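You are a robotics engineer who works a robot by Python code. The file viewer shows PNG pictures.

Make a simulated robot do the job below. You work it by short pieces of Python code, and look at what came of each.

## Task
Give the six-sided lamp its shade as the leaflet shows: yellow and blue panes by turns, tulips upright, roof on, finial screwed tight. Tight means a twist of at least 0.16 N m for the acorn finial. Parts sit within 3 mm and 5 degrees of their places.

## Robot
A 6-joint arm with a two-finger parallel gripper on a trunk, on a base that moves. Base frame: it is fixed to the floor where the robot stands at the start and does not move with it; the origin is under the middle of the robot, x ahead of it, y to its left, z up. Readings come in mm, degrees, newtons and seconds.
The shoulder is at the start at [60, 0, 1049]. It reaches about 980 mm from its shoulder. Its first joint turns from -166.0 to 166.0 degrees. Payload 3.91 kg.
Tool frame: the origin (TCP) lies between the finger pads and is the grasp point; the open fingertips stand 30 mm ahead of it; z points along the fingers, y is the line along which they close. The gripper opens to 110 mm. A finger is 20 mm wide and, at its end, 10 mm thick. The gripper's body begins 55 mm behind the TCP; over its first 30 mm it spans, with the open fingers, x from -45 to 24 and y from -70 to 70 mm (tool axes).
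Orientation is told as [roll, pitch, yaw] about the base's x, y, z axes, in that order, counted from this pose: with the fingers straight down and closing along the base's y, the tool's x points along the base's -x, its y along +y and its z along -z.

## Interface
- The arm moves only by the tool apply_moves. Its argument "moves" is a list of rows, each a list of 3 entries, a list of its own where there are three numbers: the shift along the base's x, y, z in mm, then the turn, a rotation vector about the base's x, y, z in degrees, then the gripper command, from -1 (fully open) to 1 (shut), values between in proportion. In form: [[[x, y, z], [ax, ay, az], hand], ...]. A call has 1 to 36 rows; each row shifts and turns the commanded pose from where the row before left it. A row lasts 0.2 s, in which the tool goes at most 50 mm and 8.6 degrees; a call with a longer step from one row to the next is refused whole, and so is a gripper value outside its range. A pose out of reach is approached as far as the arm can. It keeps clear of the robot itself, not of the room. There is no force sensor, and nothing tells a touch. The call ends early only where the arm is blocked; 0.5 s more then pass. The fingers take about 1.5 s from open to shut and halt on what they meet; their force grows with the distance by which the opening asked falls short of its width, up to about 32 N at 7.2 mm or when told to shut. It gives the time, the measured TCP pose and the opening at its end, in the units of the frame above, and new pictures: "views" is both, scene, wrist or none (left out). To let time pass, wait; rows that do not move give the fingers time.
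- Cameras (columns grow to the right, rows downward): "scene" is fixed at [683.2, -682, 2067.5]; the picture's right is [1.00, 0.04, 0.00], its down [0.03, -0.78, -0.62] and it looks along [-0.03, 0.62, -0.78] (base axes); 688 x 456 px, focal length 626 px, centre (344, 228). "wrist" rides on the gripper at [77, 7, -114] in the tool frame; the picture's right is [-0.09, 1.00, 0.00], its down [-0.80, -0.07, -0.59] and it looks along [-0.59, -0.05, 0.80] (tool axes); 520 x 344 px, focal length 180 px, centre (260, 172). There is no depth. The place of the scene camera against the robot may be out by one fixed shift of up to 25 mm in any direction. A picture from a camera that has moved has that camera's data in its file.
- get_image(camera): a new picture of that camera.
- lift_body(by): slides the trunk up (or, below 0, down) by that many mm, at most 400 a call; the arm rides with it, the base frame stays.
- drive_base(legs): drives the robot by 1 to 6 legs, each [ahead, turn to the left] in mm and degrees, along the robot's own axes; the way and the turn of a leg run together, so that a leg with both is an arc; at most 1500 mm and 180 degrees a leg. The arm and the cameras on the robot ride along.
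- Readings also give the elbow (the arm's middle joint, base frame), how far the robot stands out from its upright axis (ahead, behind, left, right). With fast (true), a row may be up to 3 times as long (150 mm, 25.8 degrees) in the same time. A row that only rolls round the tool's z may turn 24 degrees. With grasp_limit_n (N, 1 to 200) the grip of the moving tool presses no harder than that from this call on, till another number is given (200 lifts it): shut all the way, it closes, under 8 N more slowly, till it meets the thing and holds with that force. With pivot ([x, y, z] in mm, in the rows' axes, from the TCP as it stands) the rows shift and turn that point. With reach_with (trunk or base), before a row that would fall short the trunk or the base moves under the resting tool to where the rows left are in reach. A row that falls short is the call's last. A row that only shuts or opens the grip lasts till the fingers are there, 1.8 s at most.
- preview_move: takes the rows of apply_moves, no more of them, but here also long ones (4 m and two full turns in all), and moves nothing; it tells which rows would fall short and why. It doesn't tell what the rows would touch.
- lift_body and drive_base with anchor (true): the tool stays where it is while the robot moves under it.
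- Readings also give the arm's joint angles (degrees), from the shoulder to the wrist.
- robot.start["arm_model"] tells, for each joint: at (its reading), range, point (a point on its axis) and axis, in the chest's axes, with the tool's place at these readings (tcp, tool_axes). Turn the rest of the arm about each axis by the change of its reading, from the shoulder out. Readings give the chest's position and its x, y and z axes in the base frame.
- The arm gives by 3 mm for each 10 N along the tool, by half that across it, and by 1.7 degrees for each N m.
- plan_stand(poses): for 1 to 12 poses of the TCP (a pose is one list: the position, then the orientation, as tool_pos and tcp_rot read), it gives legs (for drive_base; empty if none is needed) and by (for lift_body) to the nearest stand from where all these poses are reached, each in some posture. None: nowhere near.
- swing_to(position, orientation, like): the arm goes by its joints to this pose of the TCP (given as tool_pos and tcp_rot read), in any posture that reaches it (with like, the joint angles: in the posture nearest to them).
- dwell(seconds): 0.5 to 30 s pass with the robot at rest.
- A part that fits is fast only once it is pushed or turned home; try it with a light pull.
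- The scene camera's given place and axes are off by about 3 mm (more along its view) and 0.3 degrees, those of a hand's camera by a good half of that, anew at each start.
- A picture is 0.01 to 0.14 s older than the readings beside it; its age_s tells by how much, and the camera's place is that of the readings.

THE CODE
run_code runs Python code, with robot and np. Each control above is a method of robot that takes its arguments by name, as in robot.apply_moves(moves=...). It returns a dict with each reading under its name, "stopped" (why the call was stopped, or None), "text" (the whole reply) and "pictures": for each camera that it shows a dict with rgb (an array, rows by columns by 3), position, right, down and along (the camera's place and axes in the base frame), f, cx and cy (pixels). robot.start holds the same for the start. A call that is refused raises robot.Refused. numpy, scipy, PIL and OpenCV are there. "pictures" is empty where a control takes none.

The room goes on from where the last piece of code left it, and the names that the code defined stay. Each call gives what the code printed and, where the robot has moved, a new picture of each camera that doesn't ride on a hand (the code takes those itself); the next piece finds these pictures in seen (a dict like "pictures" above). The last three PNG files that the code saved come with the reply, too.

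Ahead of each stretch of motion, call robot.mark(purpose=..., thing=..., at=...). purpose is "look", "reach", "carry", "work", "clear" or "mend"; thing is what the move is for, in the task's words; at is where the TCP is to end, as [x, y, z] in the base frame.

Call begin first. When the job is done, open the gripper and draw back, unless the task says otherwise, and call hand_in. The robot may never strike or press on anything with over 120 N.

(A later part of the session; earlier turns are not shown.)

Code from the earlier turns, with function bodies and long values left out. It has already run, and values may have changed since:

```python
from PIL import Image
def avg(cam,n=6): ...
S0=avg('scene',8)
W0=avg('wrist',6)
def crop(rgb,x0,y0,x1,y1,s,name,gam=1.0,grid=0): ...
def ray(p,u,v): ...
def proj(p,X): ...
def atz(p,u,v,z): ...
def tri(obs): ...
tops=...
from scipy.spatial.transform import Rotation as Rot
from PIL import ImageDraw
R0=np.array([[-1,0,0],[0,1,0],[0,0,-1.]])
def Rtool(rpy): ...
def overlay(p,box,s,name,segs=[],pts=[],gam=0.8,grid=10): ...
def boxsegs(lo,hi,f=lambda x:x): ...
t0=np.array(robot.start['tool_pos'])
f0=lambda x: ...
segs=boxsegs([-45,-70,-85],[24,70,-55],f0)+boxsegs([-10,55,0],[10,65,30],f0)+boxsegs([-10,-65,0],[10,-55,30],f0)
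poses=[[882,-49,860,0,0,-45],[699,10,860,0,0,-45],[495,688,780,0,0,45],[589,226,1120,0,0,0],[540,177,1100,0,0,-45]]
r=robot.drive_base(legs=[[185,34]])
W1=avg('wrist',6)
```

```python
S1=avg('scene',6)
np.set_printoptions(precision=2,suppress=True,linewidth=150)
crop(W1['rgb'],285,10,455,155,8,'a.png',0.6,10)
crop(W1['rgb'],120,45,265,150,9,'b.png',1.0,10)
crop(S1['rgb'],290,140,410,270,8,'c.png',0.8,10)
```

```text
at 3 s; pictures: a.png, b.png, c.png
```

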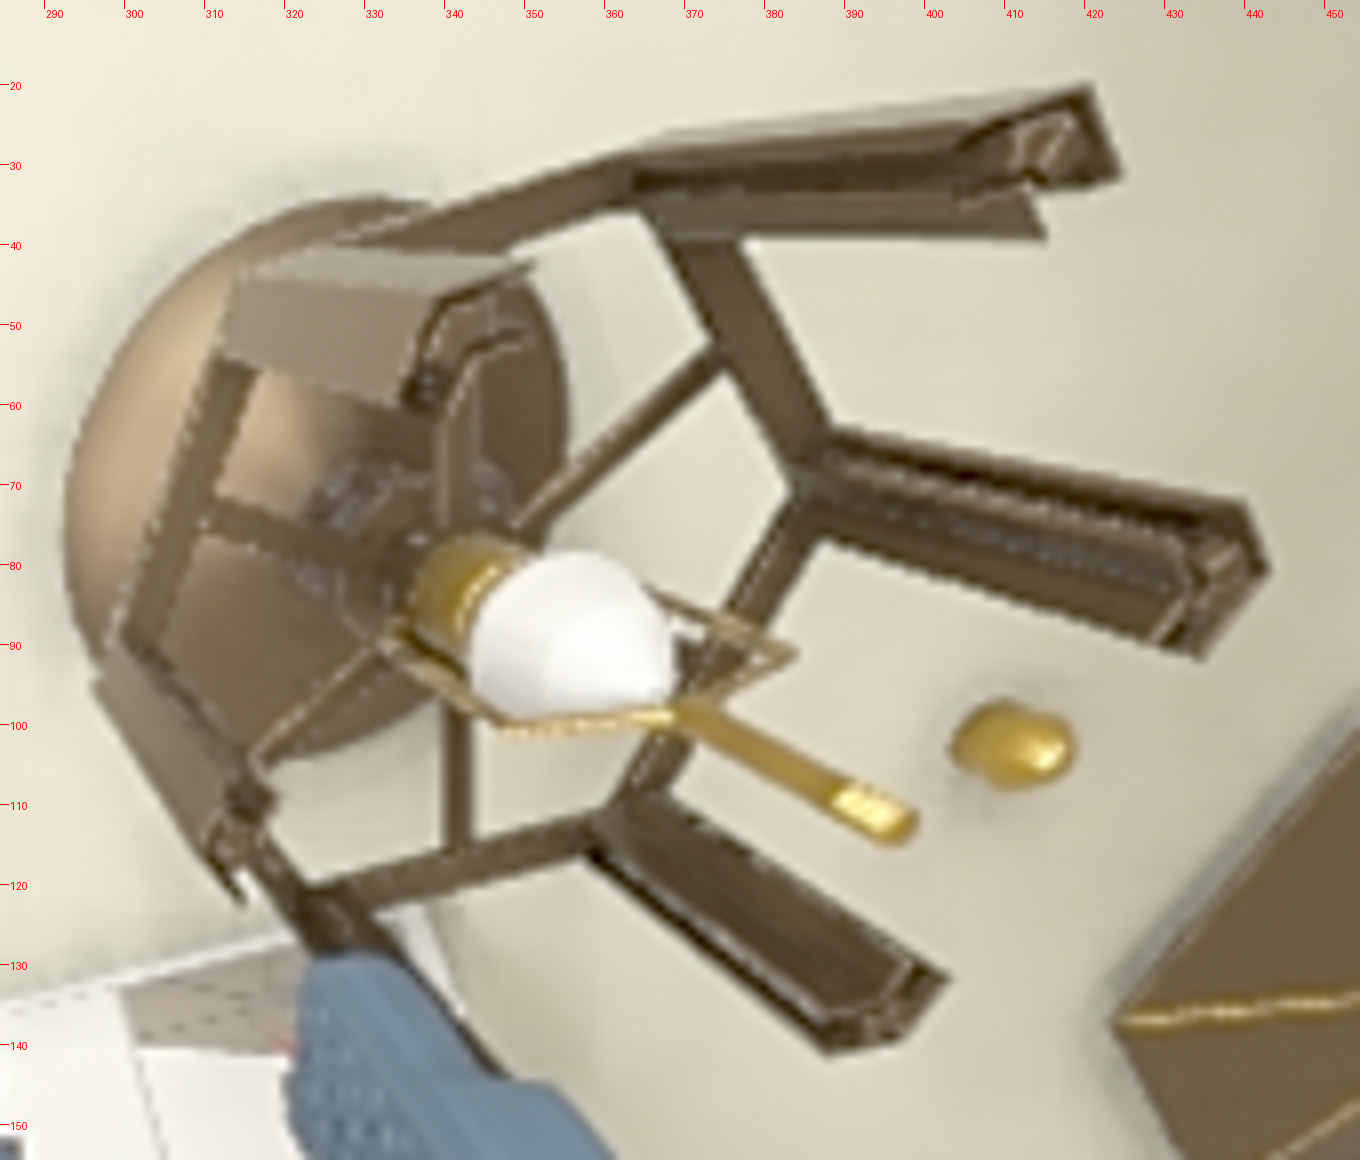

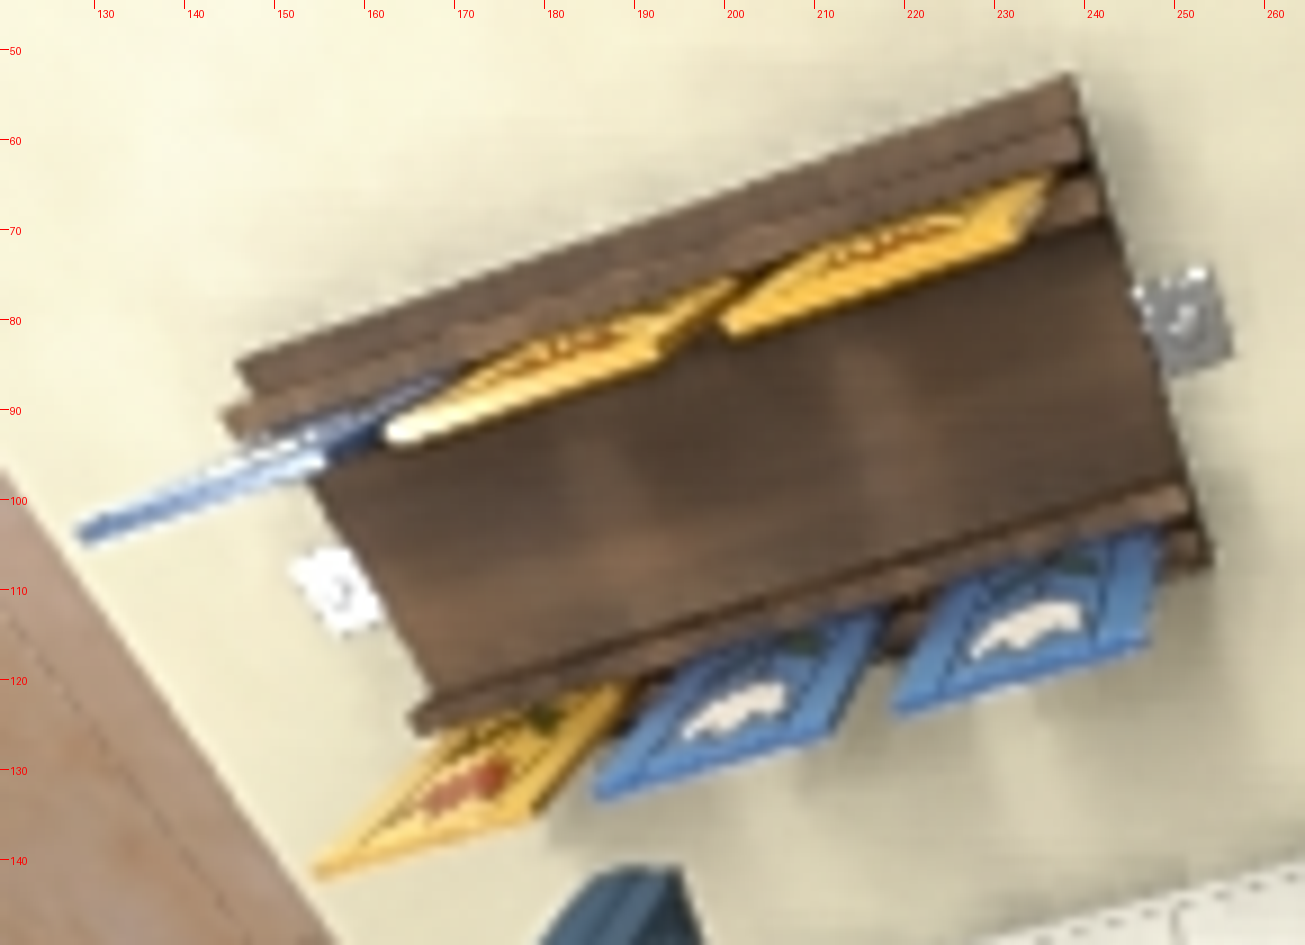

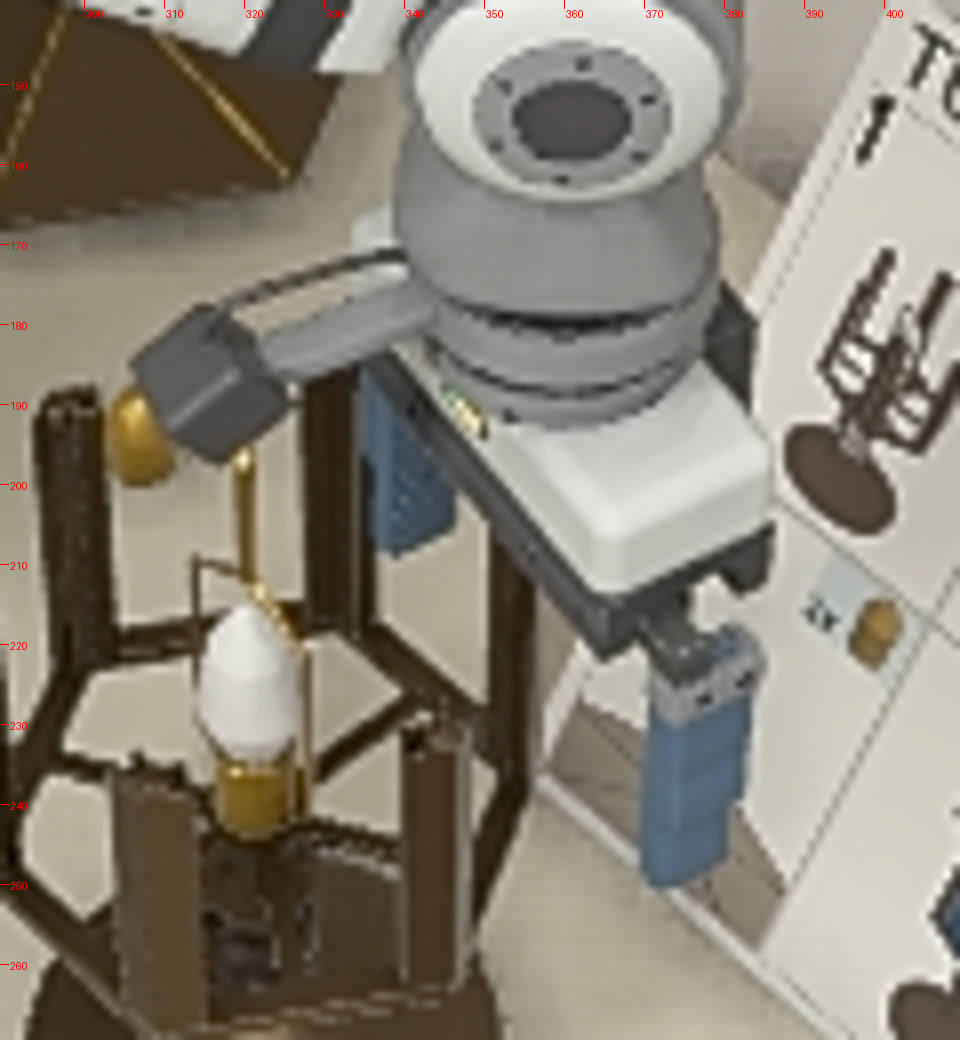

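```python
from scipy.optimize import least_squares
CAMT=np.array([77,7,-114.])
def camR(p): return np.stack([p['right'],p['down'],p['along']],1)
# wrist camera in tool frame (nominal)
Rtc=R0.T@camR(W0); ptc=R0.T@(W0['position']-t0); print(Rtc,ptc)
def corr(p,c,kind):
    q=dict(p); R=camR(p)
    if kind=='s': q['position']=p['position']+c[:3]
    else: q['position']=p['position']+R@c[:3]
    R=R@Rot.from_rotvec(np.radians(c[3:6])).as_matrix()
    q['right'],q['down'],q['along']=R.T
    return q
def px(x0,y0,s): return lambda X,Y:(x0+X/s-.5,y0+Y/s-.5)
V={'S':(S0,'s'),'W0':(W0,'w'),'W1':(W1,'w')}
OBS=[]
a=px(335,280,7); b=px(120,45,9)
for n,s_,w_ in [('Y1l',(136,253),(1018,237)),('Y1r',(287,387),(725,328)),('Y2l',(322,424),(660,352)),('Y2r',(478,570),(388,432)),('B3l',(517,614),(325,460)),('B3r',(683,765),(80,537)),
  ('B1l',(342,92),(1146,645)),('B1r',(490,216),(895,712)),('B2l',(526,256),(828,738)),('B2r',(681,391),(596,797)),('Y3l',(724,433),(530,812)),('Y3r',(888,580),(316,873)),
  ('scr',(781,886),(343,592)),('rk1',(68,441),(1073,73)),('rk2',(613,984),(235,364))]:
    OBS+=[(n,'S',*a(*s_),.4),(n,'W1',*b(*w_),.4)]
a=px(270,170,8); b=px(285,10,8); c=px(370,80,6)
OBS+=[('rod','S',*a(402,191),.4),('rod','W1',*b(895,824),.5)]
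OBS+=[('Fb','S',*a(315,806),.5),('Fb','W0',*c(333,365),.5),('Ft','S',*a(310,555),.7),('Ft','W1',*b(437,298),.5),('At','S',*a(103,375),.7),('At','W1',*b(1088,84),.5),('Ab','S',*a(130,628),.6),('Ab','W0',*c(603,186),.5)]
OBS+=[('harpE','S',*a(468,410),.5),('harpE','W1',*b(503,733),.5),('harpE','W0',*c(712,584),.6),('harpB','S',*a(355,316),.5),('harpB','W1',*b(793,652),.5),
      ('rodb','S',*a(408,340),.7),('rodb','W1',*b(680,710),.6),('rodb','W0',*c(860,572),.6),('fin','S',*a(301,196),.5),('fin','W1',*b(1012,745),.5)]
a=px(255,105,9); b=px(0,0,2.5)
OBS+=[('r1','S',*a(72,380),.4),('r1','W1',*b(1273,215),.6),('r6','S',*a(290,574),.4),('r6','W1',*b(1145,246),.6),('r5','S',*a(645,519),.4),('r5','W1',*b(1060,343),.6),('r4','S',*a(756,286),.4),('r4','W1',*b(1089,399),.6),('rh','S',*a(413,235),.4),('rh','W1',*b(1208,337),.6)]
t1=np.array(r['tool_pos']);R1=Rtool(r['tcp_rot'])
a=px(290,140,8)
FIX=[(t1+R1@[0,-64,30],'S',*a(692,877),.8),(t1+R1@[0,55,30],'S',*a(422,543),.8),(t0+R0@[0,-64,30],'S',192.3,412.2,.8)]
def BA(verbose=True):
    names=sorted({o[0] for o in OBS}); wv=[k for k in V if V[k][1]=='w']
    X0=[tri([(V[o[1]][0],o[2],o[3]) for o in OBS if o[0]==n])[0] for n in names]
    def cams(x):
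        C={}
        for k,(p,kd) in V.items():
            C[k]=corr(p,x[:6],'s') if kd=='s' else corr(p,x[6:12]+x[12+6*wv.index(k):18+6*wv.index(k)],'w')
        return C
    n0=12+6*len(wv)
    def res(x):
        C=cams(x); P=dict(zip(names,x[n0:].reshape(-1,3))); out=[x[:3]/12,x[3:6]/.3,x[6:9]/1.7,x[9:12]/.17,x[12:n0]/np.tile([.3,.3,.3,.06,.06,.06],len(wv))]
        for n,k,u,v,s in OBS: out.append((proj(C[k],P[n])-[u,v])/s)
        for X,k,u,v,s in FIX: out.append((proj(C[k],X)-[u,v])/s)
        return np.concatenate(out)
    s=least_squares(res,np.r_[np.zeros(n0),np.ravel(X0)],loss='soft_l1')
    x=s.x; P=dict(zip(names,x[n0:].reshape(-1,3))); C=cams(x)
    if verbose:
        print('scene',x[:6],'wrist',x[6:12],'cost',s.cost)
        for n in names: print(n,P[n],[(o[1],np.round(proj(C[o[1]],P[n])-o[2:4],1).tolist()) for o in OBS if o[0]==n])
        for X,k,u,v,s_ in FIX: print(proj(C[k],X)-[u,v])
    return x,P,C
x,P,C=BA()
```

```text
[[-0.09 -0.8  -0.59]
 [ 1.   -0.07 -0.05]
 [ 0.   -0.59  0.8 ]] [  75.8    5.9 -114.6]
scene [-3.32  5.42 -9.17 -0.15  0.21 -0.04] wrist [3.6  0.39 0.04 0.03 0.03 0.18] cost 14.822812045732167
Ab [510.21 190.5  870.6 ] [('S', [-0.1, -0.3]), ('W0', [-0.1, 0.0])]
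At [509.82 194.32 984.7 ] [('S', [-0.4, -0.6]), ('W1', [-0.1, -0.0])]
B1l [741.94  88.07 852.73] [('S', [0.3, -0.2]), ('W1', [0.0, -0.4])]
B1r [787.47  41.36 855.45] [('S', [-0.2, 0.1]), ('W1', [0.0, 0.3])]
B2l [799.88  28.33 855.45] [('S', [0.4, -0.2]), ('W1', [-0.0, -0.7])]
B2r [845.49 -17.73 855.05] [('S', [-0.0, 0.0]), ('W1', [0.0, 0.1])]
B3l [793.83 -93.77 854.3 ] [('S', [0.1, -0.1]), ('W1', [0.0, -0.1])]
B3r [ 839.91 -140.16  855.07] [('S', [-0.4, 0.2]), ('W1', [-0.0, 0.5])]
Fb [570.3  125.73 874.24] [('S', [0.1, 0.3]), ('W0', [0.2, 0.0])]
Ft [571.34 133.06 984.85] [('S', [-0.6, -0.1]), ('W1', [-0.1, 0.1])]
Y1l [677.27  25.75 851.86] [('S', [0.4, -0.1]), ('W1', [0.1, -0.2])]
Y1r [723.82 -22.33 856.09] [('S', [-0.3, 0.1]), ('W1', [-0.0, 0.2])]
Y2l [735.28 -33.6  854.73] [('S', [0.0, -0.0]), ('W1', [0.0, -0.0])]
Y2r [781.03 -81.6  856.47] [('S', [-0.5, 0.2]), ('W1', [-0.0, 0.5])]
Y3l [857.98 -31.53 854.89] [('S', [-0.1, 0.0]), ('W1', [0.0, 0.1])]
Y3r [904.78 -77.43 852.54] [('S', [-0.1, 0.1]), ('W1', [0.0, 0.2])]
fin [533.76 469.87 744.4 ] [('S', [0.1, 0.1]), ('W1', [0.1, 0.0])]
harpB [576.7  232.54 966.09] [('S', [-0.2, -0.0]), ('W1', [-0.1, 0.1])]
harpE [611.81 198.4  964.74] [('S', [0.3, 0.8]), ('W1', [0.4, -0.0]), ('W0', [0.0, 0.2])]
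r1 [386.41 650.91 743.5 ] [('S', [-0.1, 0.1]), ('W1', [0.1, 0.2])]
r4 [609.53 711.58 738.25] [('S', [-0.0, -0.0]), ('W1', [-0.1, 0.1])]
r5 [578.19 607.   732.5 ] [('S', [-0.1, -0.0]), ('W1', [-0.1, 0.1])]
r6 [467.82 562.1  748.48] [('S', [-0.0, 0.0]), ('W1', [0.0, 0.0])]
rh [500.74 669.53 796.08] [('S', [0.1, -0.0]), ('W1', [0.0, -0.1])]
rk1 [655.7   17.07 741.1 ] [('S', [-0.0, 0.0]), ('W1', [-0.0, 0.0])]
rk2 [ 831.64 -161.55  742.05] [('S', [0.3, -0.1]), ('W1', [0.0, -0.4])]
rod [ 594.72  206.9  1049.66] [('S', [0.2, -0.0]), ('W1', [0.0, -0.1])]
rodb [594.18 212.35 982.56] [('S', [0.1, -0.6]), ('W1', [0.2, -0.1]), ('W0', [-0.3, 0.1])]
scr [ 886.19 -125.14  735.73] [('S', [0.3, -0.1]), ('W1', [0.0, -0.5])]
[-0.63 -0.43]
[0.16 0.49]
[ 0.09 -0.2 ]
at 3 s; pictures: none, as the robot has not moved
```

```python
np.set_printoptions(precision=4,suppress=True,linewidth=150)
print(R1.T@camR(W1), R1.T@(W1['position']-t1)); print(Rtc,ptc)
for i in range(3):
    q=robot.get_image(camera='wrist'); print(q['pictures']['wrist']['position'],q['text'][:300].replace('\n',' | '))
crop(W1['rgb'],110,120,230,240,9,'a.png',0.7,10)
crop(W1['rgb'],295,115,415,235,9,'b.png',0.7,10)
```

```text
[[-0.0904 -0.8013 -0.5915]
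 [ 0.9959 -0.0734 -0.0528]
 [-0.001  -0.5938  0.8046]] [  75.2551    5.2412 -114.1093]
[[-0.0892 -0.8011 -0.5919]
 [ 0.996  -0.0717 -0.0532]
 [ 0.0002 -0.5943  0.8043]] [  75.8    5.9 -114.6]
[ 611.9   44.2 1243. ] taken
[ 611.9   44.2 1243. ] taken
[ 611.9   44.2 1243. ] taken
at 3 s; pictures: a.png, b.png
```

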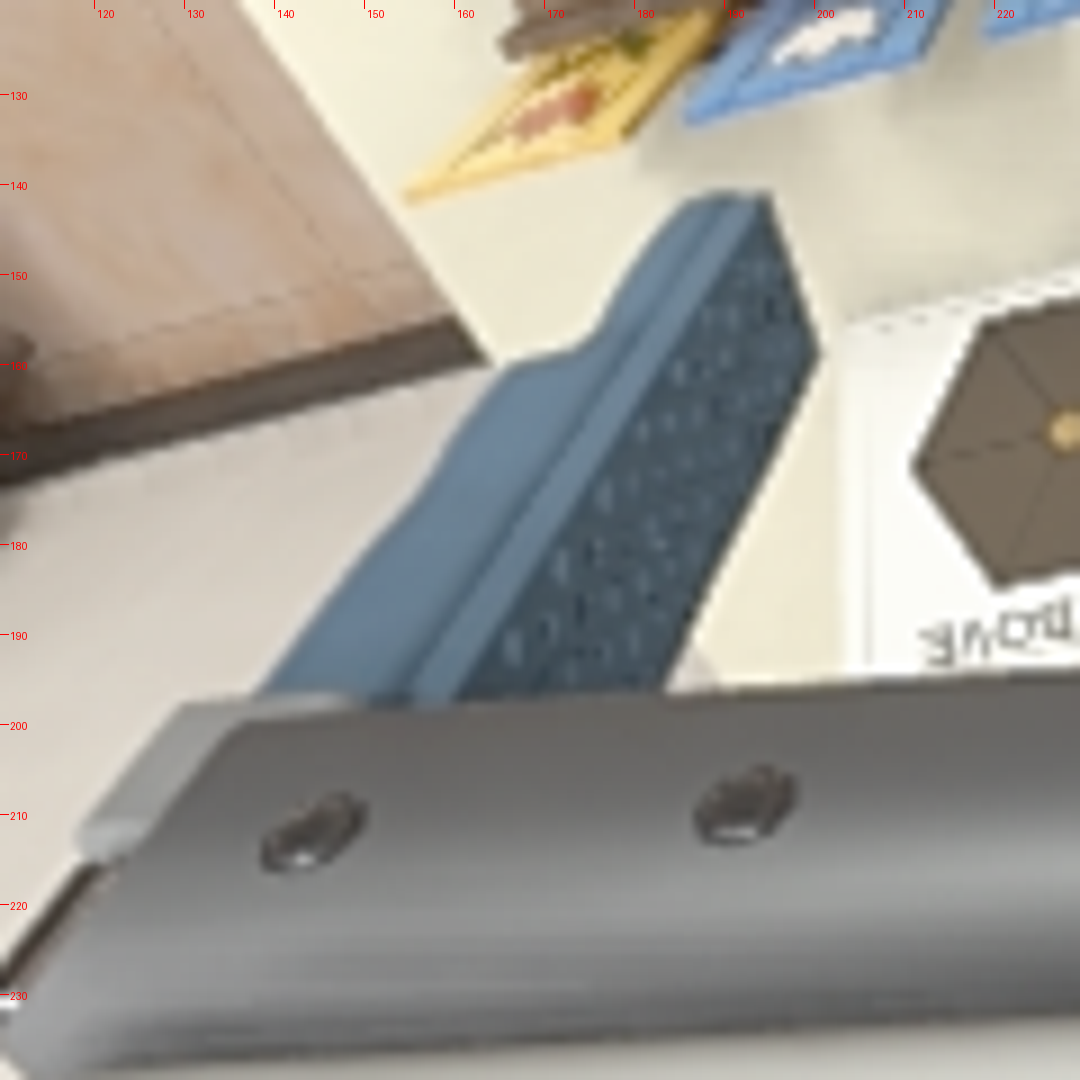

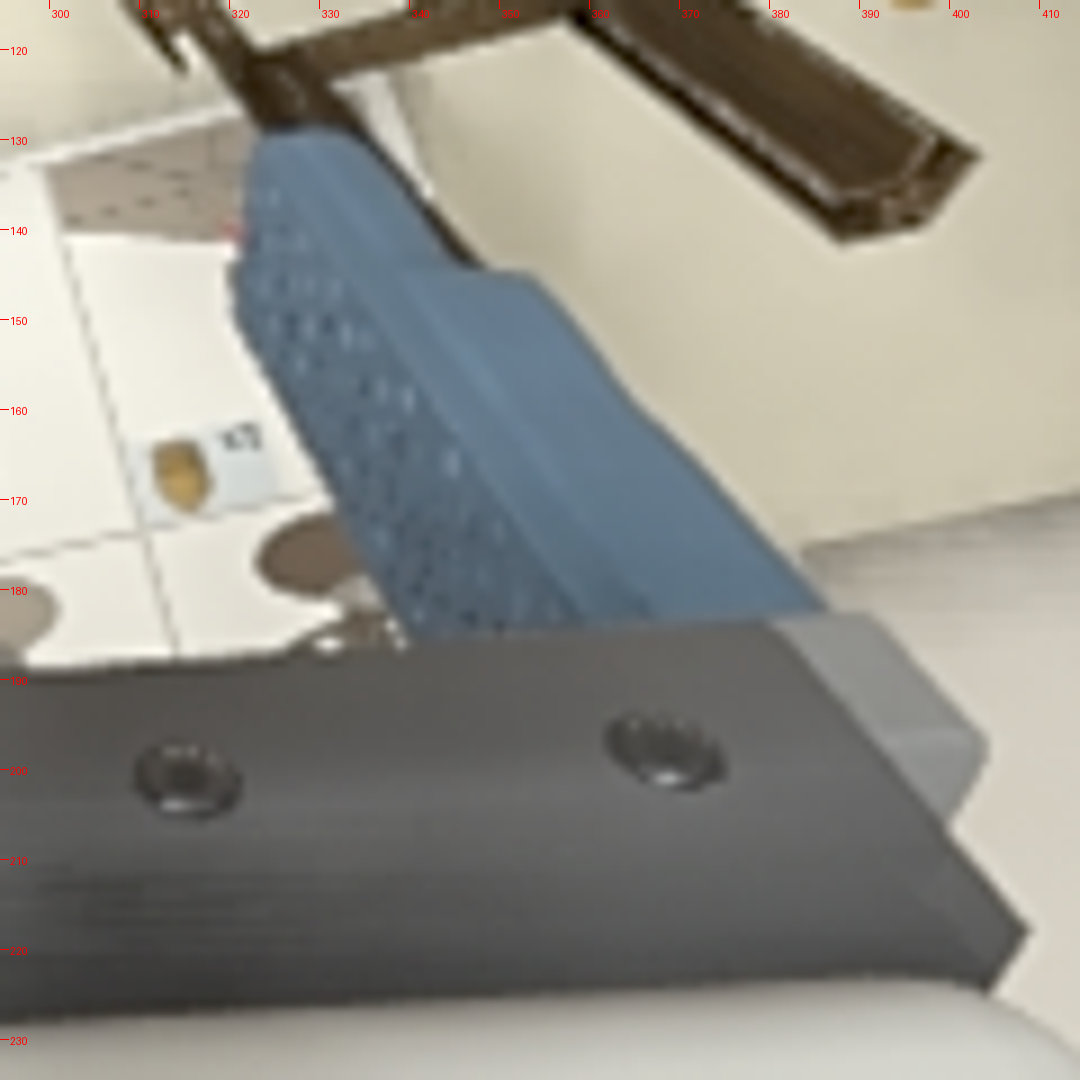

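```python
np.set_printoptions(precision=2,suppress=True,linewidth=150)
# edge convention for pixels from here on (pixel i spans i..i+1)
OBS=[(n,k,u+.5,v+.5,s) for n,k,u,v,s in OBS]; FIX=[(X,k,u+.5,v+.5,s) for X,k,u,v,s in FIX]
def px(x0,y0,s): return lambda X,Y:(x0+X/s,y0+Y/s)
def crop(rgb,x0,y0,x1,y1,s,name,gam=1.0,grid=0):
    a=(255*(rgb/255.)**gam).astype(np.uint8)
    im=Image.fromarray(a).crop((x0,y0,x1,y1)).resize((int((x1-x0)*s),int((y1-y0)*s)),Image.BICUBIC)
    if grid:
        d=ImageDraw.Draw(im)
        for x in range((x0//grid+1)*grid,x1,grid):
            d.line([((x-x0)*s,0),((x-x0)*s,8)],fill=(255,0,0)); d.text(((x-x0)*s+2,8),str(x),fill=(255,0,0))
        for y in range((y0//grid+1)*grid,y1,grid):
            d.line([(0,(y-y0)*s),(8,(y-y0)*s)],fill=(255,0,0)); d.text((10,(y-y0)*s-4),str(y),fill=(255,0,0))
    if name: im.save(name)
    return im
def overlay(p,box,s,name,segs=[],pts=[],gam=0.8,grid=10):
    x0,y0,x1,y1=box
    im=crop(p['rgb'],x0,y0,x1,y1,s,None,gam,grid); d=ImageDraw.Draw(im)
    T=lambda X:tuple((proj(p,X)-[x0,y0])*s)
    for sg in segs:
        d.line([T(sg[0]),T(sg[1])],fill=sg[2] if len(sg)>2 else (0,255,0))
    for X in pts:
        u,v=T(X); d.ellipse([u-2,v-2,u+2,v+2],fill=(255,0,255))
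    if name: im.save(name)
    return im
Rm=Rot.from_matrix([R1.T@camR(W1),Rtc]).mean().as_matrix()
WT=dict(position=np.array([76.,6,-114.2]),right=Rm[:,0],down=Rm[:,1],along=Rm[:,2],f=180.,cx=260.,cy=172.)
FP=[([10,-55,30],195.3,141.4),([-10,-55,30],201.1,159.4),([10,55,30],323.3,130),([-10,55,30],320.5,149.4)]
for X,u,v in FP: print(proj(WT,X)-[u,v])
for (ul,vl),(ur,vr) in [((145,212.6),(368.9,198.6)),((192.9,209.4),(315.8,201.9)),((195.3,141.4),(323.3,130)),((201.1,159.4),(320.5,149.4))]:
    o,d1=ray(WT,ul,vl);o,d2=ray(WT,ur,vr)
    print(d1/d1[2],d2/d2[2],(d1[1]/d1[2]+d2[1]/d2[2])/2)
```

```text
[ 2.28 -1.65]
[ 2.73 -0.45]
[ 1.25 -0.9 ]
[1.37 0.34]
[-1.07 -1.05  1.  ] [-1.07  0.75  1.  ] -0.1499864788700651
[-1.06 -0.64  1.  ] [-1.07  0.35  1.  ] -0.14982708626133984
[-0.47 -0.44  1.  ] [-0.46  0.33  1.  ] -0.05353228432087276
[-0.6  -0.44  1.  ] [-0.59  0.33  1.  ] -0.055438328900608624
at 3 s; pictures: none, as the robot has not moved
```

```python
CAM_T=np.array([76.,7.7,-113.6]); CAM_GIVEN=np.array([75.5,5.6,-114.3])
ST=dict(pos=t1.copy(),R=R1.copy(),w=110.,last=r)
def gcmd(w): return float(np.clip(1-2*w/110,-1,1))
def Ryaw(y): return Rtool([0,0,y])
def yaw_of(R): M=R@R0.T; return np.degrees(np.arctan2(M[1,0],M[0,0]))
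def rows_for(wps,v=42,wv=7.5,blend=40,w=None,wspan=(0,1),ease=True):
    """wps: list of (pos,yaw or None or matrix); smooth path from the commanded pose"""
    Ps=[ST['pos']];Rs=[ST['R']]
    for p,y in wps:
        Ps.append(np.array(p,float)); Rs.append(Rs[-1] if y is None else (y if np.ndim(y)==2 else Ryaw(y)))
    Q=[np.r_[Ps[0],0,0,0]]
    for i in range(1,len(Ps)):
        Q.append(np.r_[Ps[i],Q[-1][3:]+np.degrees(Rot.from_matrix(Rs[i]@Rs[i-1].T).as_rotvec())])
    D=[Q[0]]
    for i in range(1,len(Q)-1):
        la=np.linalg.norm((Q[i]-Q[i-1])[:3]);lb=np.linalg.norm((Q[i+1]-Q[i])[:3])
        A=Q[i]+(Q[i-1]-Q[i])*min(.5,blend/max(la,1e-6));B=Q[i]+(Q[i+1]-Q[i])*min(.5,blend/max(lb,1e-6))
        for t in np.linspace(0,1,12): D.append((1-t)**2*A+2*t*(1-t)*Q[i]+t*t*B)
    D.append(Q[-1]); D=np.array(D); dd=np.diff(D,axis=0)
    c=np.r_[0,np.cumsum(np.maximum(np.linalg.norm(dd[:,:3],axis=1)/v,np.linalg.norm(dd[:,3:],axis=1)/wv)+1e-9)]
    n=max(1,int(np.ceil(c[-1]+(1.4 if ease and c[-1]>1 else 0))))
    wt=np.ones(n)
    if ease and n>=4: wt[[0,-1]]=.45; wt[[1,-2]]=.85
    elif ease and n==3: wt[[0,-1]]=.6
    s=np.r_[0,np.cumsum(wt)]/wt.sum()*c[-1]
    E=np.stack([np.interp(s,c,D[:,k]) for k in range(6)],1); dE=np.diff(E,axis=0)
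    w0=ST['w']; w1=w0 if w is None else w
    rows=[]
    for i,d in enumerate(dE):
        f=np.clip(((i+1)/n-wspan[0])/(wspan[1]-wspan[0]),0,1)
        rows.append([d[:3].round(3).tolist(),d[3:].round(4).tolist(),gcmd(w0+(w1-w0)*f)])
    return rows,Ps[-1],Rs[-1],w1
def send(rows,**k):
    r=robot.apply_moves(moves=rows,**k); ST['last']=r
    print('t',r['time_s'],'pos',r['tool_pos'],'rot',r['tcp_rot'],'w',r['gripper_width'],'j',r['joint angles'],'stopped',r['stopped'])
    return r
def go(wps,kw={},**k):
    rows,p,R,w=rows_for(wps,**k)
    for i in range(0,len(rows),36):
        r=send(rows[i:i+36],**kw)
        if r['stopped']: print(r['text']); break
    ST.update(pos=p,R=R,w=w); print('  err',np.array(r['tool_pos'])-p,np.degrees(Rot.from_matrix(Rtool(r['tcp_rot'])@R.T).as_rotvec()))
    return r
def grip(w,**k):
    ST['w']=w; return send([[[0,0,0],[0,0,0],gcmd(w)]],**k)
def wview(n=5):
    p=avg('wrist',n); r=ST['last']
    Ra=Rtool(r['tcp_rot']); Rb=camR(p)@Rm.T
    R=Rot.from_matrix([Ra,Rb]).mean().as_matrix()
    t=(np.array(r['tool_pos'])+p['position']-R@CAM_GIVEN)/2
    q=dict(p); q['position']=t+R@CAM_T; q['right'],q['down'],q['along']=(R@Rm).T; q['t']=t;q['R']=R
    q['dt']=np.array(r['tool_pos'])-t
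    return q
def fixview(p,t,R):
    q=dict(p); t=(t+p['position']-R@CAM_GIVEN)/2
    q['position']=t+R@CAM_T; q['t']=t;q['R']=R; return q
V['W0']=(fixview(W0,t0,R0),'w');V['W1']=(fixview(W1,t1,R1),'w')
WT['position']=CAM_T
robot.mark(purpose='reach',thing='yellow pane',at=[700,2,868])
rows,*_=rows_for([([700.5,1.7,925],-45.5)],w=32)
print(robot.preview_move(moves=rows)['text'])
r=go([([700.5,1.7,925],-45.5)],w=32)
W2=wview(); print(W2['dt'])
overlay(W2,(0,0,520,344),2.5,'a.png',[(P[n+'l'],P[n+'r']) for n in tops],grid=20)
overlay(W2,(200,30,370,200),7,'b.png',[],[P[n+e] for n in tops for e in 'lr'],gam=1)
```

```text
every row is in reach
t 5.7 pos [700.6, 1.7, 925.8] rot [0.1, 0.0, -45.5] w 31.6 j [43.0, 25.2, 0.0, 115.8, 0.1, 38.9, 36.5] stopped None
  err [0.1 0.  0.8] [ 0.07 -0.07 -0.  ]
[ 0.01 -0.67  0.2 ]
at 6 s; pictures: scene, a.png, b.png
```

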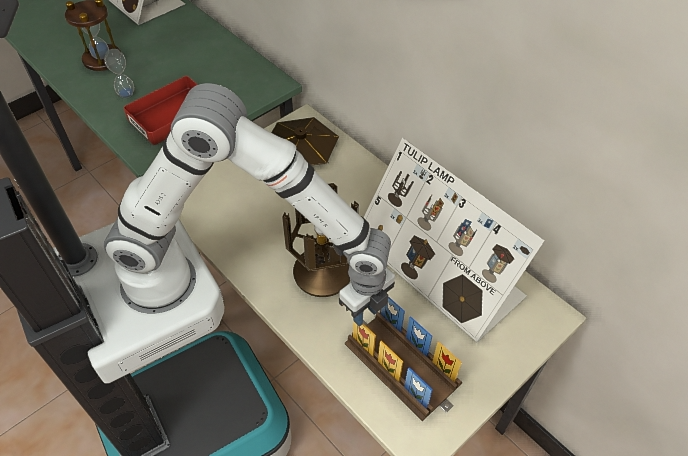

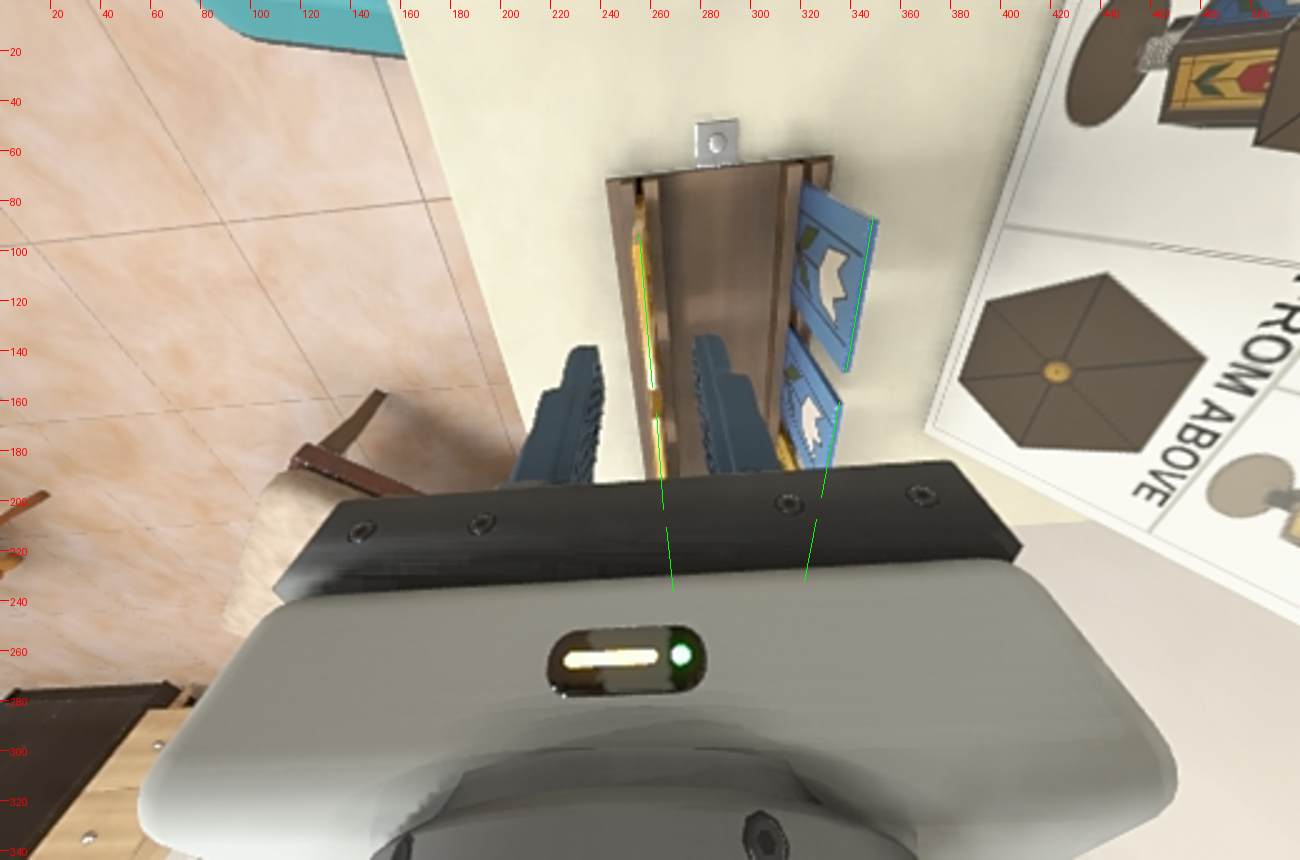

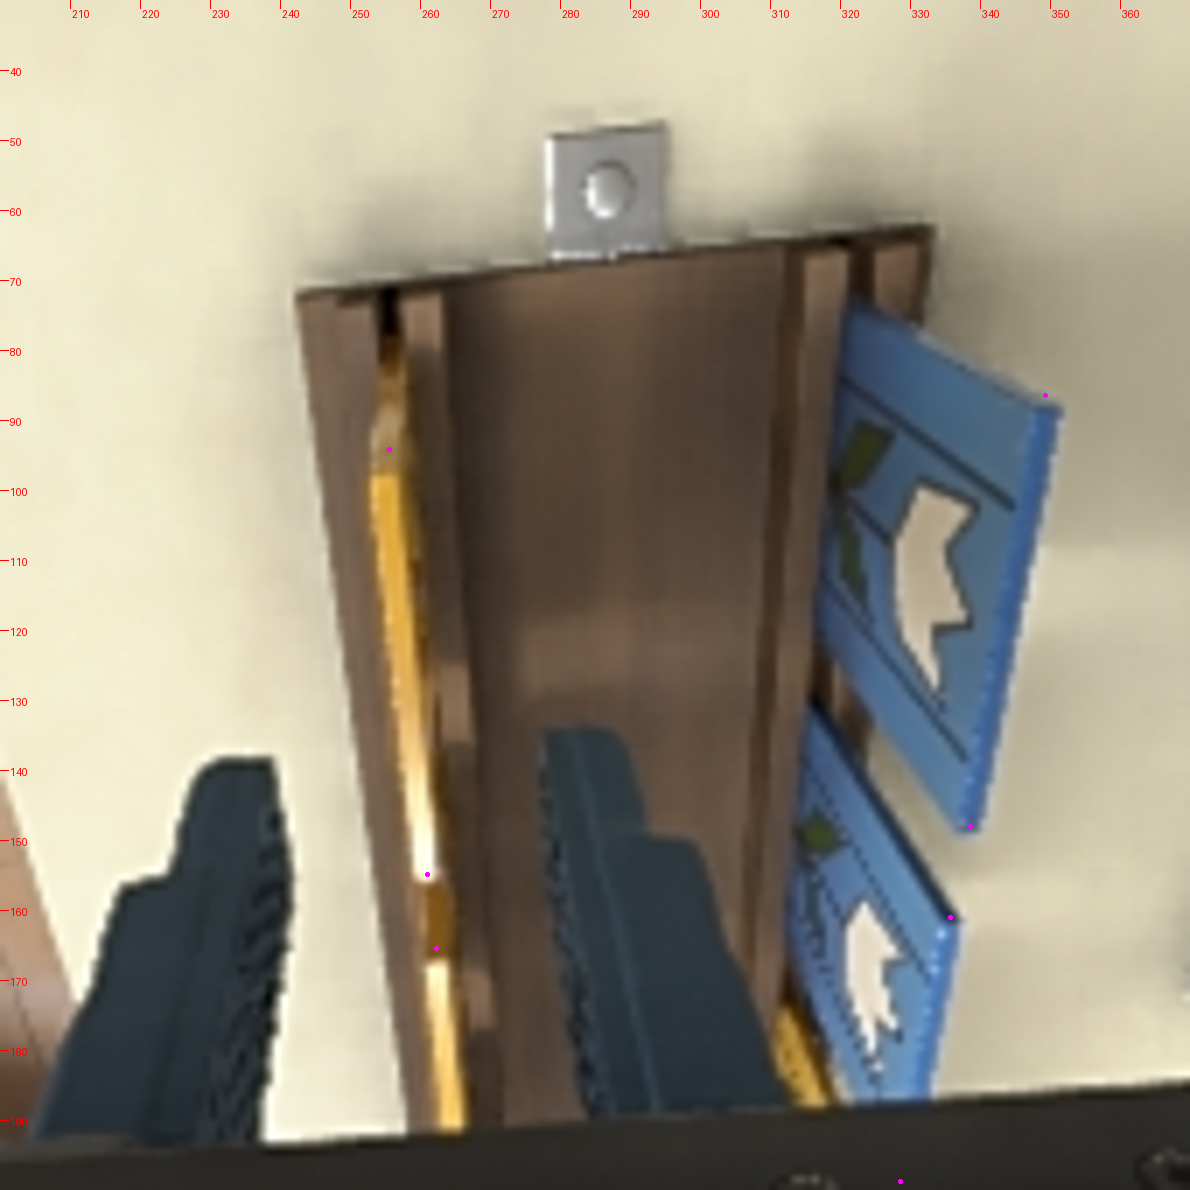

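```python
V['W2']=(W2,'w'); a=px(200,30,7); b=px(120,45,9)
for n,w_ in dict(Y1l=(388,475),Y1r=(427,882),Y2l=(437,960),B1l=(1050,408),B1r=(968,832),B2l=(950,920),rk1=(296,295),scr2=(609,188),rk3=(934,228)).items(): OBS.append((n,'W2',*a(*w_),.3))
OBS+=[('scr2','W1',*b(1183,317),.4),('rk3','W1',*b(1213,563),.4)]
import inspect
x,P,C=BA()
for n in tops:
    A,B=P[n+'l'],P[n+'r']; print(n,(A+B)/2,np.linalg.norm((A-B)[:2]).round(1),np.degrees(np.arctan2(*(B-A)[1::-1])).round(1))
```

```text
scene [-6.15  5.94 -9.25 -0.14  0.29 -0.12] wrist [-0.34  0.22 -0.79 -0.05 -0.05  0.13] cost 18.336627130108937
Ab [510.94 190.51 869.09] [('S', [-0.1, -0.2]), ('W0', [-0.1, 0.0])]
At [510.84 191.62 986.46] [('S', [-0.3, -0.4]), ('W1', [-0.1, -0.0])]
B1l [742.89  87.04 854.71] [('S', [0.5, -0.4]), ('W1', [-0.0, -0.1]), ('W2', [-0.1, -0.0])]
B1r [787.81  40.15 856.38] [('S', [-0.3, 0.3]), ('W1', [0.0, 0.1]), ('W2', [0.1, 0.0])]
B2l [800.18  27.41 855.98] [('S', [0.3, -0.1]), ('W1', [0.2, -0.9]), ('W2', [0.0, 0.1])]
B2r [845.89 -18.76 856.73] [('S', [-0.0, 0.0]), ('W1', [0.0, 0.0])]
B3l [794.21 -94.78 856.05] [('S', [0.1, -0.0]), ('W1', [0.0, -0.1])]
B3r [ 840.2  -141.07  856.96] [('S', [-0.4, 0.2]), ('W1', [-0.0, 0.5])]
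Fb [571.03 125.19 873.49] [('S', [0.1, 0.5]), ('W0', [0.3, 0.0])]
Ft [571.98 130.7  987.13] [('S', [-0.6, -0.1]), ('W1', [-0.1, 0.1])]
Y1l [678.28  23.49 855.47] [('S', [0.5, -0.2]), ('W1', [-0.7, -0.1]), ('W2', [-0.0, -0.1])]
Y1r [724.03 -23.48 857.39] [('S', [-0.4, 0.1]), ('W1', [0.1, 0.1]), ('W2', [0.1, 0.0])]
Y2l [735.7  -34.94 856.97] [('S', [-0.0, -0.1]), ('W1', [-0.2, 0.0]), ('W2', [0.0, -0.0])]
Y2r [781.43 -82.63 858.19] [('S', [-0.5, 0.2]), ('W1', [-0.0, 0.5])]
Y3l [858.35 -32.54 856.62] [('S', [-0.0, 0.0]), ('W1', [0.0, 0.1])]
Y3r [905.06 -78.36 854.42] [('S', [-0.1, 0.1]), ('W1', [0.0, 0.2])]
fin [534.91 468.68 744.83] [('S', [0.0, 0.1]), ('W1', [0.0, 0.0])]
harpB [577.57 228.5  970.04] [('S', [-0.2, -0.1]), ('W1', [-0.1, 0.1])]
harpE [612.21 197.42 964.33] [('S', [0.3, 1.1]), ('W1', [0.5, -0.0]), ('W0', [-0.0, 0.2])]
r1 [388.21 647.89 744.92] [('S', [-0.1, 0.1]), ('W1', [0.1, 0.2])]
r4 [610.93 705.33 743.08] [('S', [-0.1, -0.0]), ('W1', [-0.1, 0.1])]
r5 [579.92 598.66 739.93] [('S', [-0.1, -0.0]), ('W1', [-0.1, 0.1])]
r6 [469.59 558.39 751.07] [('S', [0.0, -0.0]), ('W1', [-0.0, -0.0])]
rh [502.23 665.88 798.16] [('S', [0.1, -0.0]), ('W1', [0.0, -0.1])]
rk1 [657.18  15.79 742.63] [('S', [0.2, 0.0]), ('W1', [-0.2, 0.2]), ('W2', [-0.1, -0.1])]
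rk2 [ 832.31 -162.37  743.93] [('S', [0.3, -0.1]), ('W1', [0.0, -0.4])]
rk3 [739.94 102.32 774.67] [('W2', [-0.0, 0.0]), ('W1', [0.2, -0.0])]
rod [ 596.34  190.44 1067.68] [('S', [0.1, -0.0]), ('W1', [0.0, -0.0])]
rodb [594.51 211.43 982.05] [('S', [0.1, -0.4]), ('W1', [0.2, -0.1]), ('W0', [-0.3, 0.1])]
scr [ 886.83 -125.95  737.57] [('S', [0.3, -0.1]), ('W1', [0.0, -0.6])]
scr2 [710.7   73.57 631.49] [('W2', [0.0, 0.1]), ('W1', [0.7, -0.1])]
[-0.62 -0.56]
[0.14 0.29]
[ 0.02 -0.38]
Y1 [701.16   0.01 856.43] 65.6 -45.8
Y2 [758.56 -58.78 857.58] 66.1 -46.2
B3 [ 817.2  -117.93  856.51] 65.3 -45.2
B1 [765.35  63.6  855.55] 64.9 -46.2
B2 [823.03   4.32 856.35] 65.0 -45.3
Y3 [881.7  -55.45 855.52] 65.4 -44.4
at 6 s; pictures: none, as the robot has not moved
```

```python
OBS=[o for o in OBS if o[0] not in('scr2','rk3')]
r=go([([701.2,0.0,860.5],-45.7)],v=30,w=20)
W3=wview()
r=grip(0,grasp_limit_n=20)
W3b=wview()
im1=overlay(W3,(210,40,330,200),6,None,[],[P['Y1l'],P['Y1r']],gam=.8); im2=overlay(W3b,(210,40,330,200),6,None,[],[P['Y1l'],P['Y1r']],gam=.8)
def side(ims,name):
    im=Image.new('RGB',(sum(i.width for i in ims),max(i.height for i in ims))); x=0
    for i in ims: im.paste(i,(x,0)); x+=i.width
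    im.save(name)
side([im1,im2],'a.png')
```

```text
t 6.9 pos [701.7, 0.7, 862.1] rot [0.0, 0.1, -45.5] w 19.9 j [42.9, 32.5, 0.0, 116.7, 0.1, 30.9, 36.5] stopped None
  err [0.5 0.7 1.6] [0.07 0.07 0.2 ]
t 8.4 pos [701.1, 0.6, 862.4] rot [-0.3, 0.0, -45.7] w 3.2 j [42.9, 32.4, 0.0, 116.6, -0.6, 31.1, 37.3] stopped None
at 8 s; pictures: scene, a.png
```

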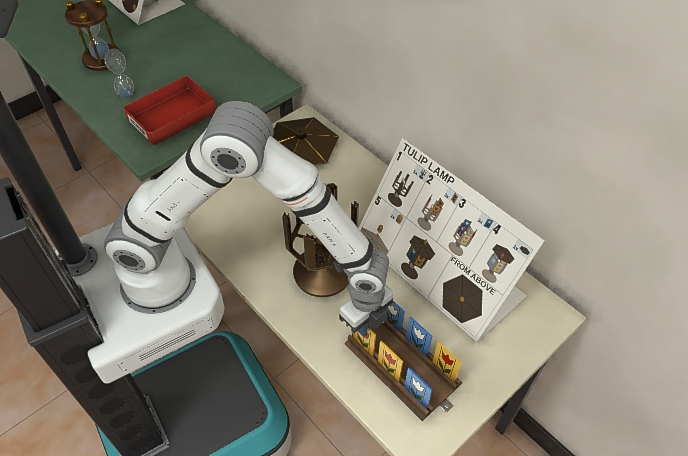

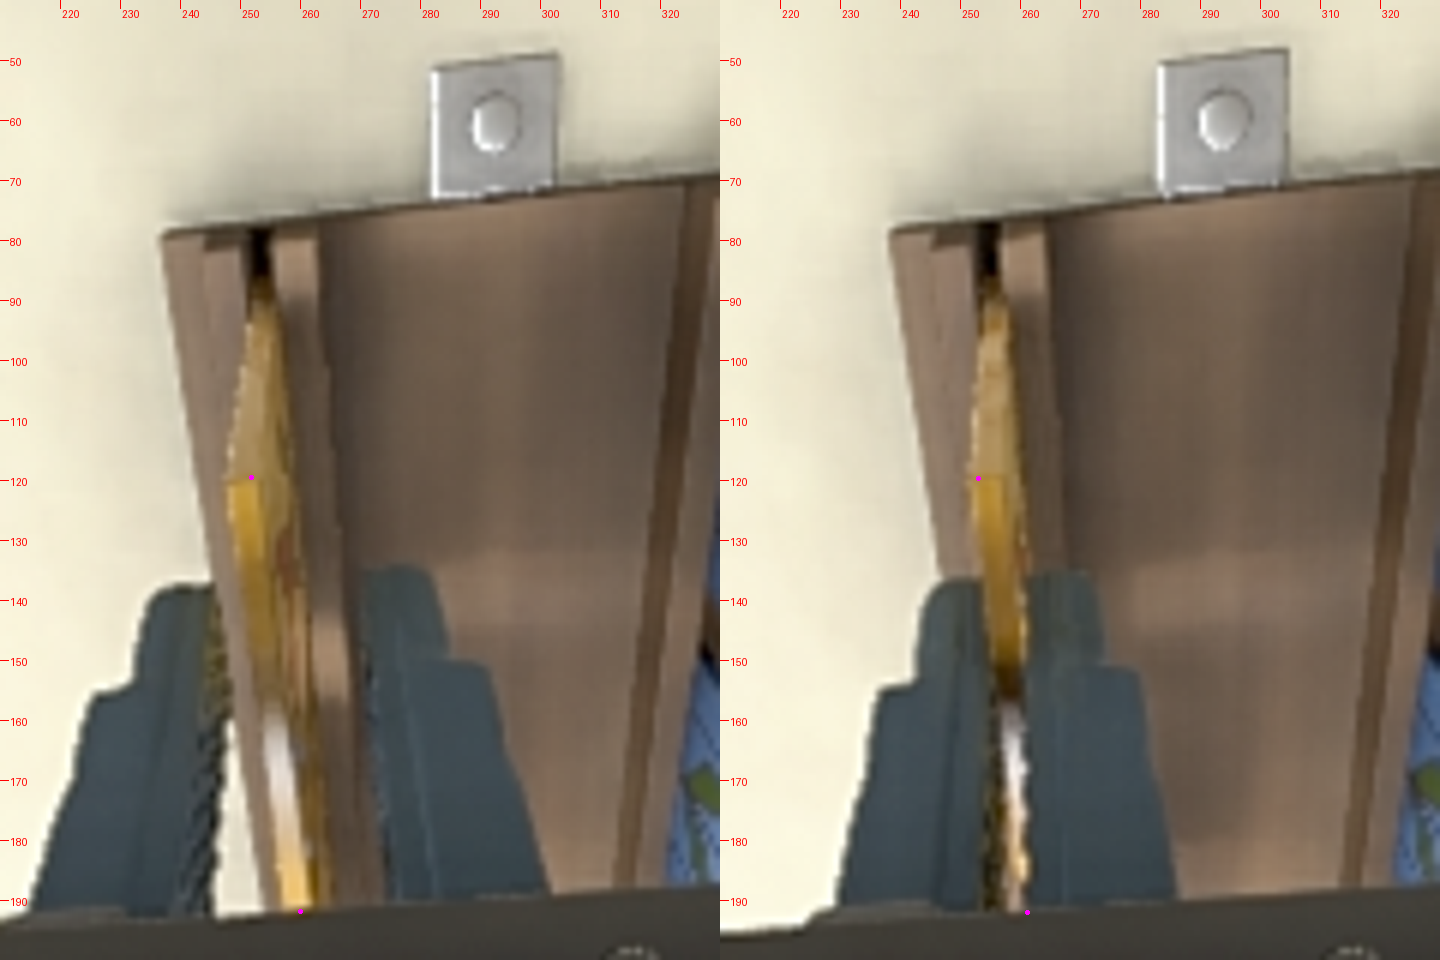

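```python
robot.mark(purpose='carry',thing='yellow pane',at=[544.7,164.5,995])
r=go([([701.2,0,950],None),([690,12,1128],None),([544.7,164.5,1128],-45.5)],blend=55)
W4=wview(); S4=avg('scene',5); print(W4['dt'])
crop(W4['rgb'],0,0,520,344,2.5,'a.png',0.8,20)
crop(W4['rgb'],215,45,395,195,7.5,'b.png',0.6,10)
crop(S4['rgb'],260,130,370,280,7,'c.png',0.7,10)
```

```text
t 11.5 pos [544.6, 163.6, 1125.4] rot [0.1, 0.2, -45.9] w 3.4 j [17.8, -10.3, 0.0, 124.7, 0.2, 65.5, 62.0] stopped None
  err [-0.1 -0.9 -2.6] [ 0.21  0.07 -0.4 ]
[-0.48 -0.65  0.25]
at 11 s; pictures: scene, a.png, b.png, c.png
```

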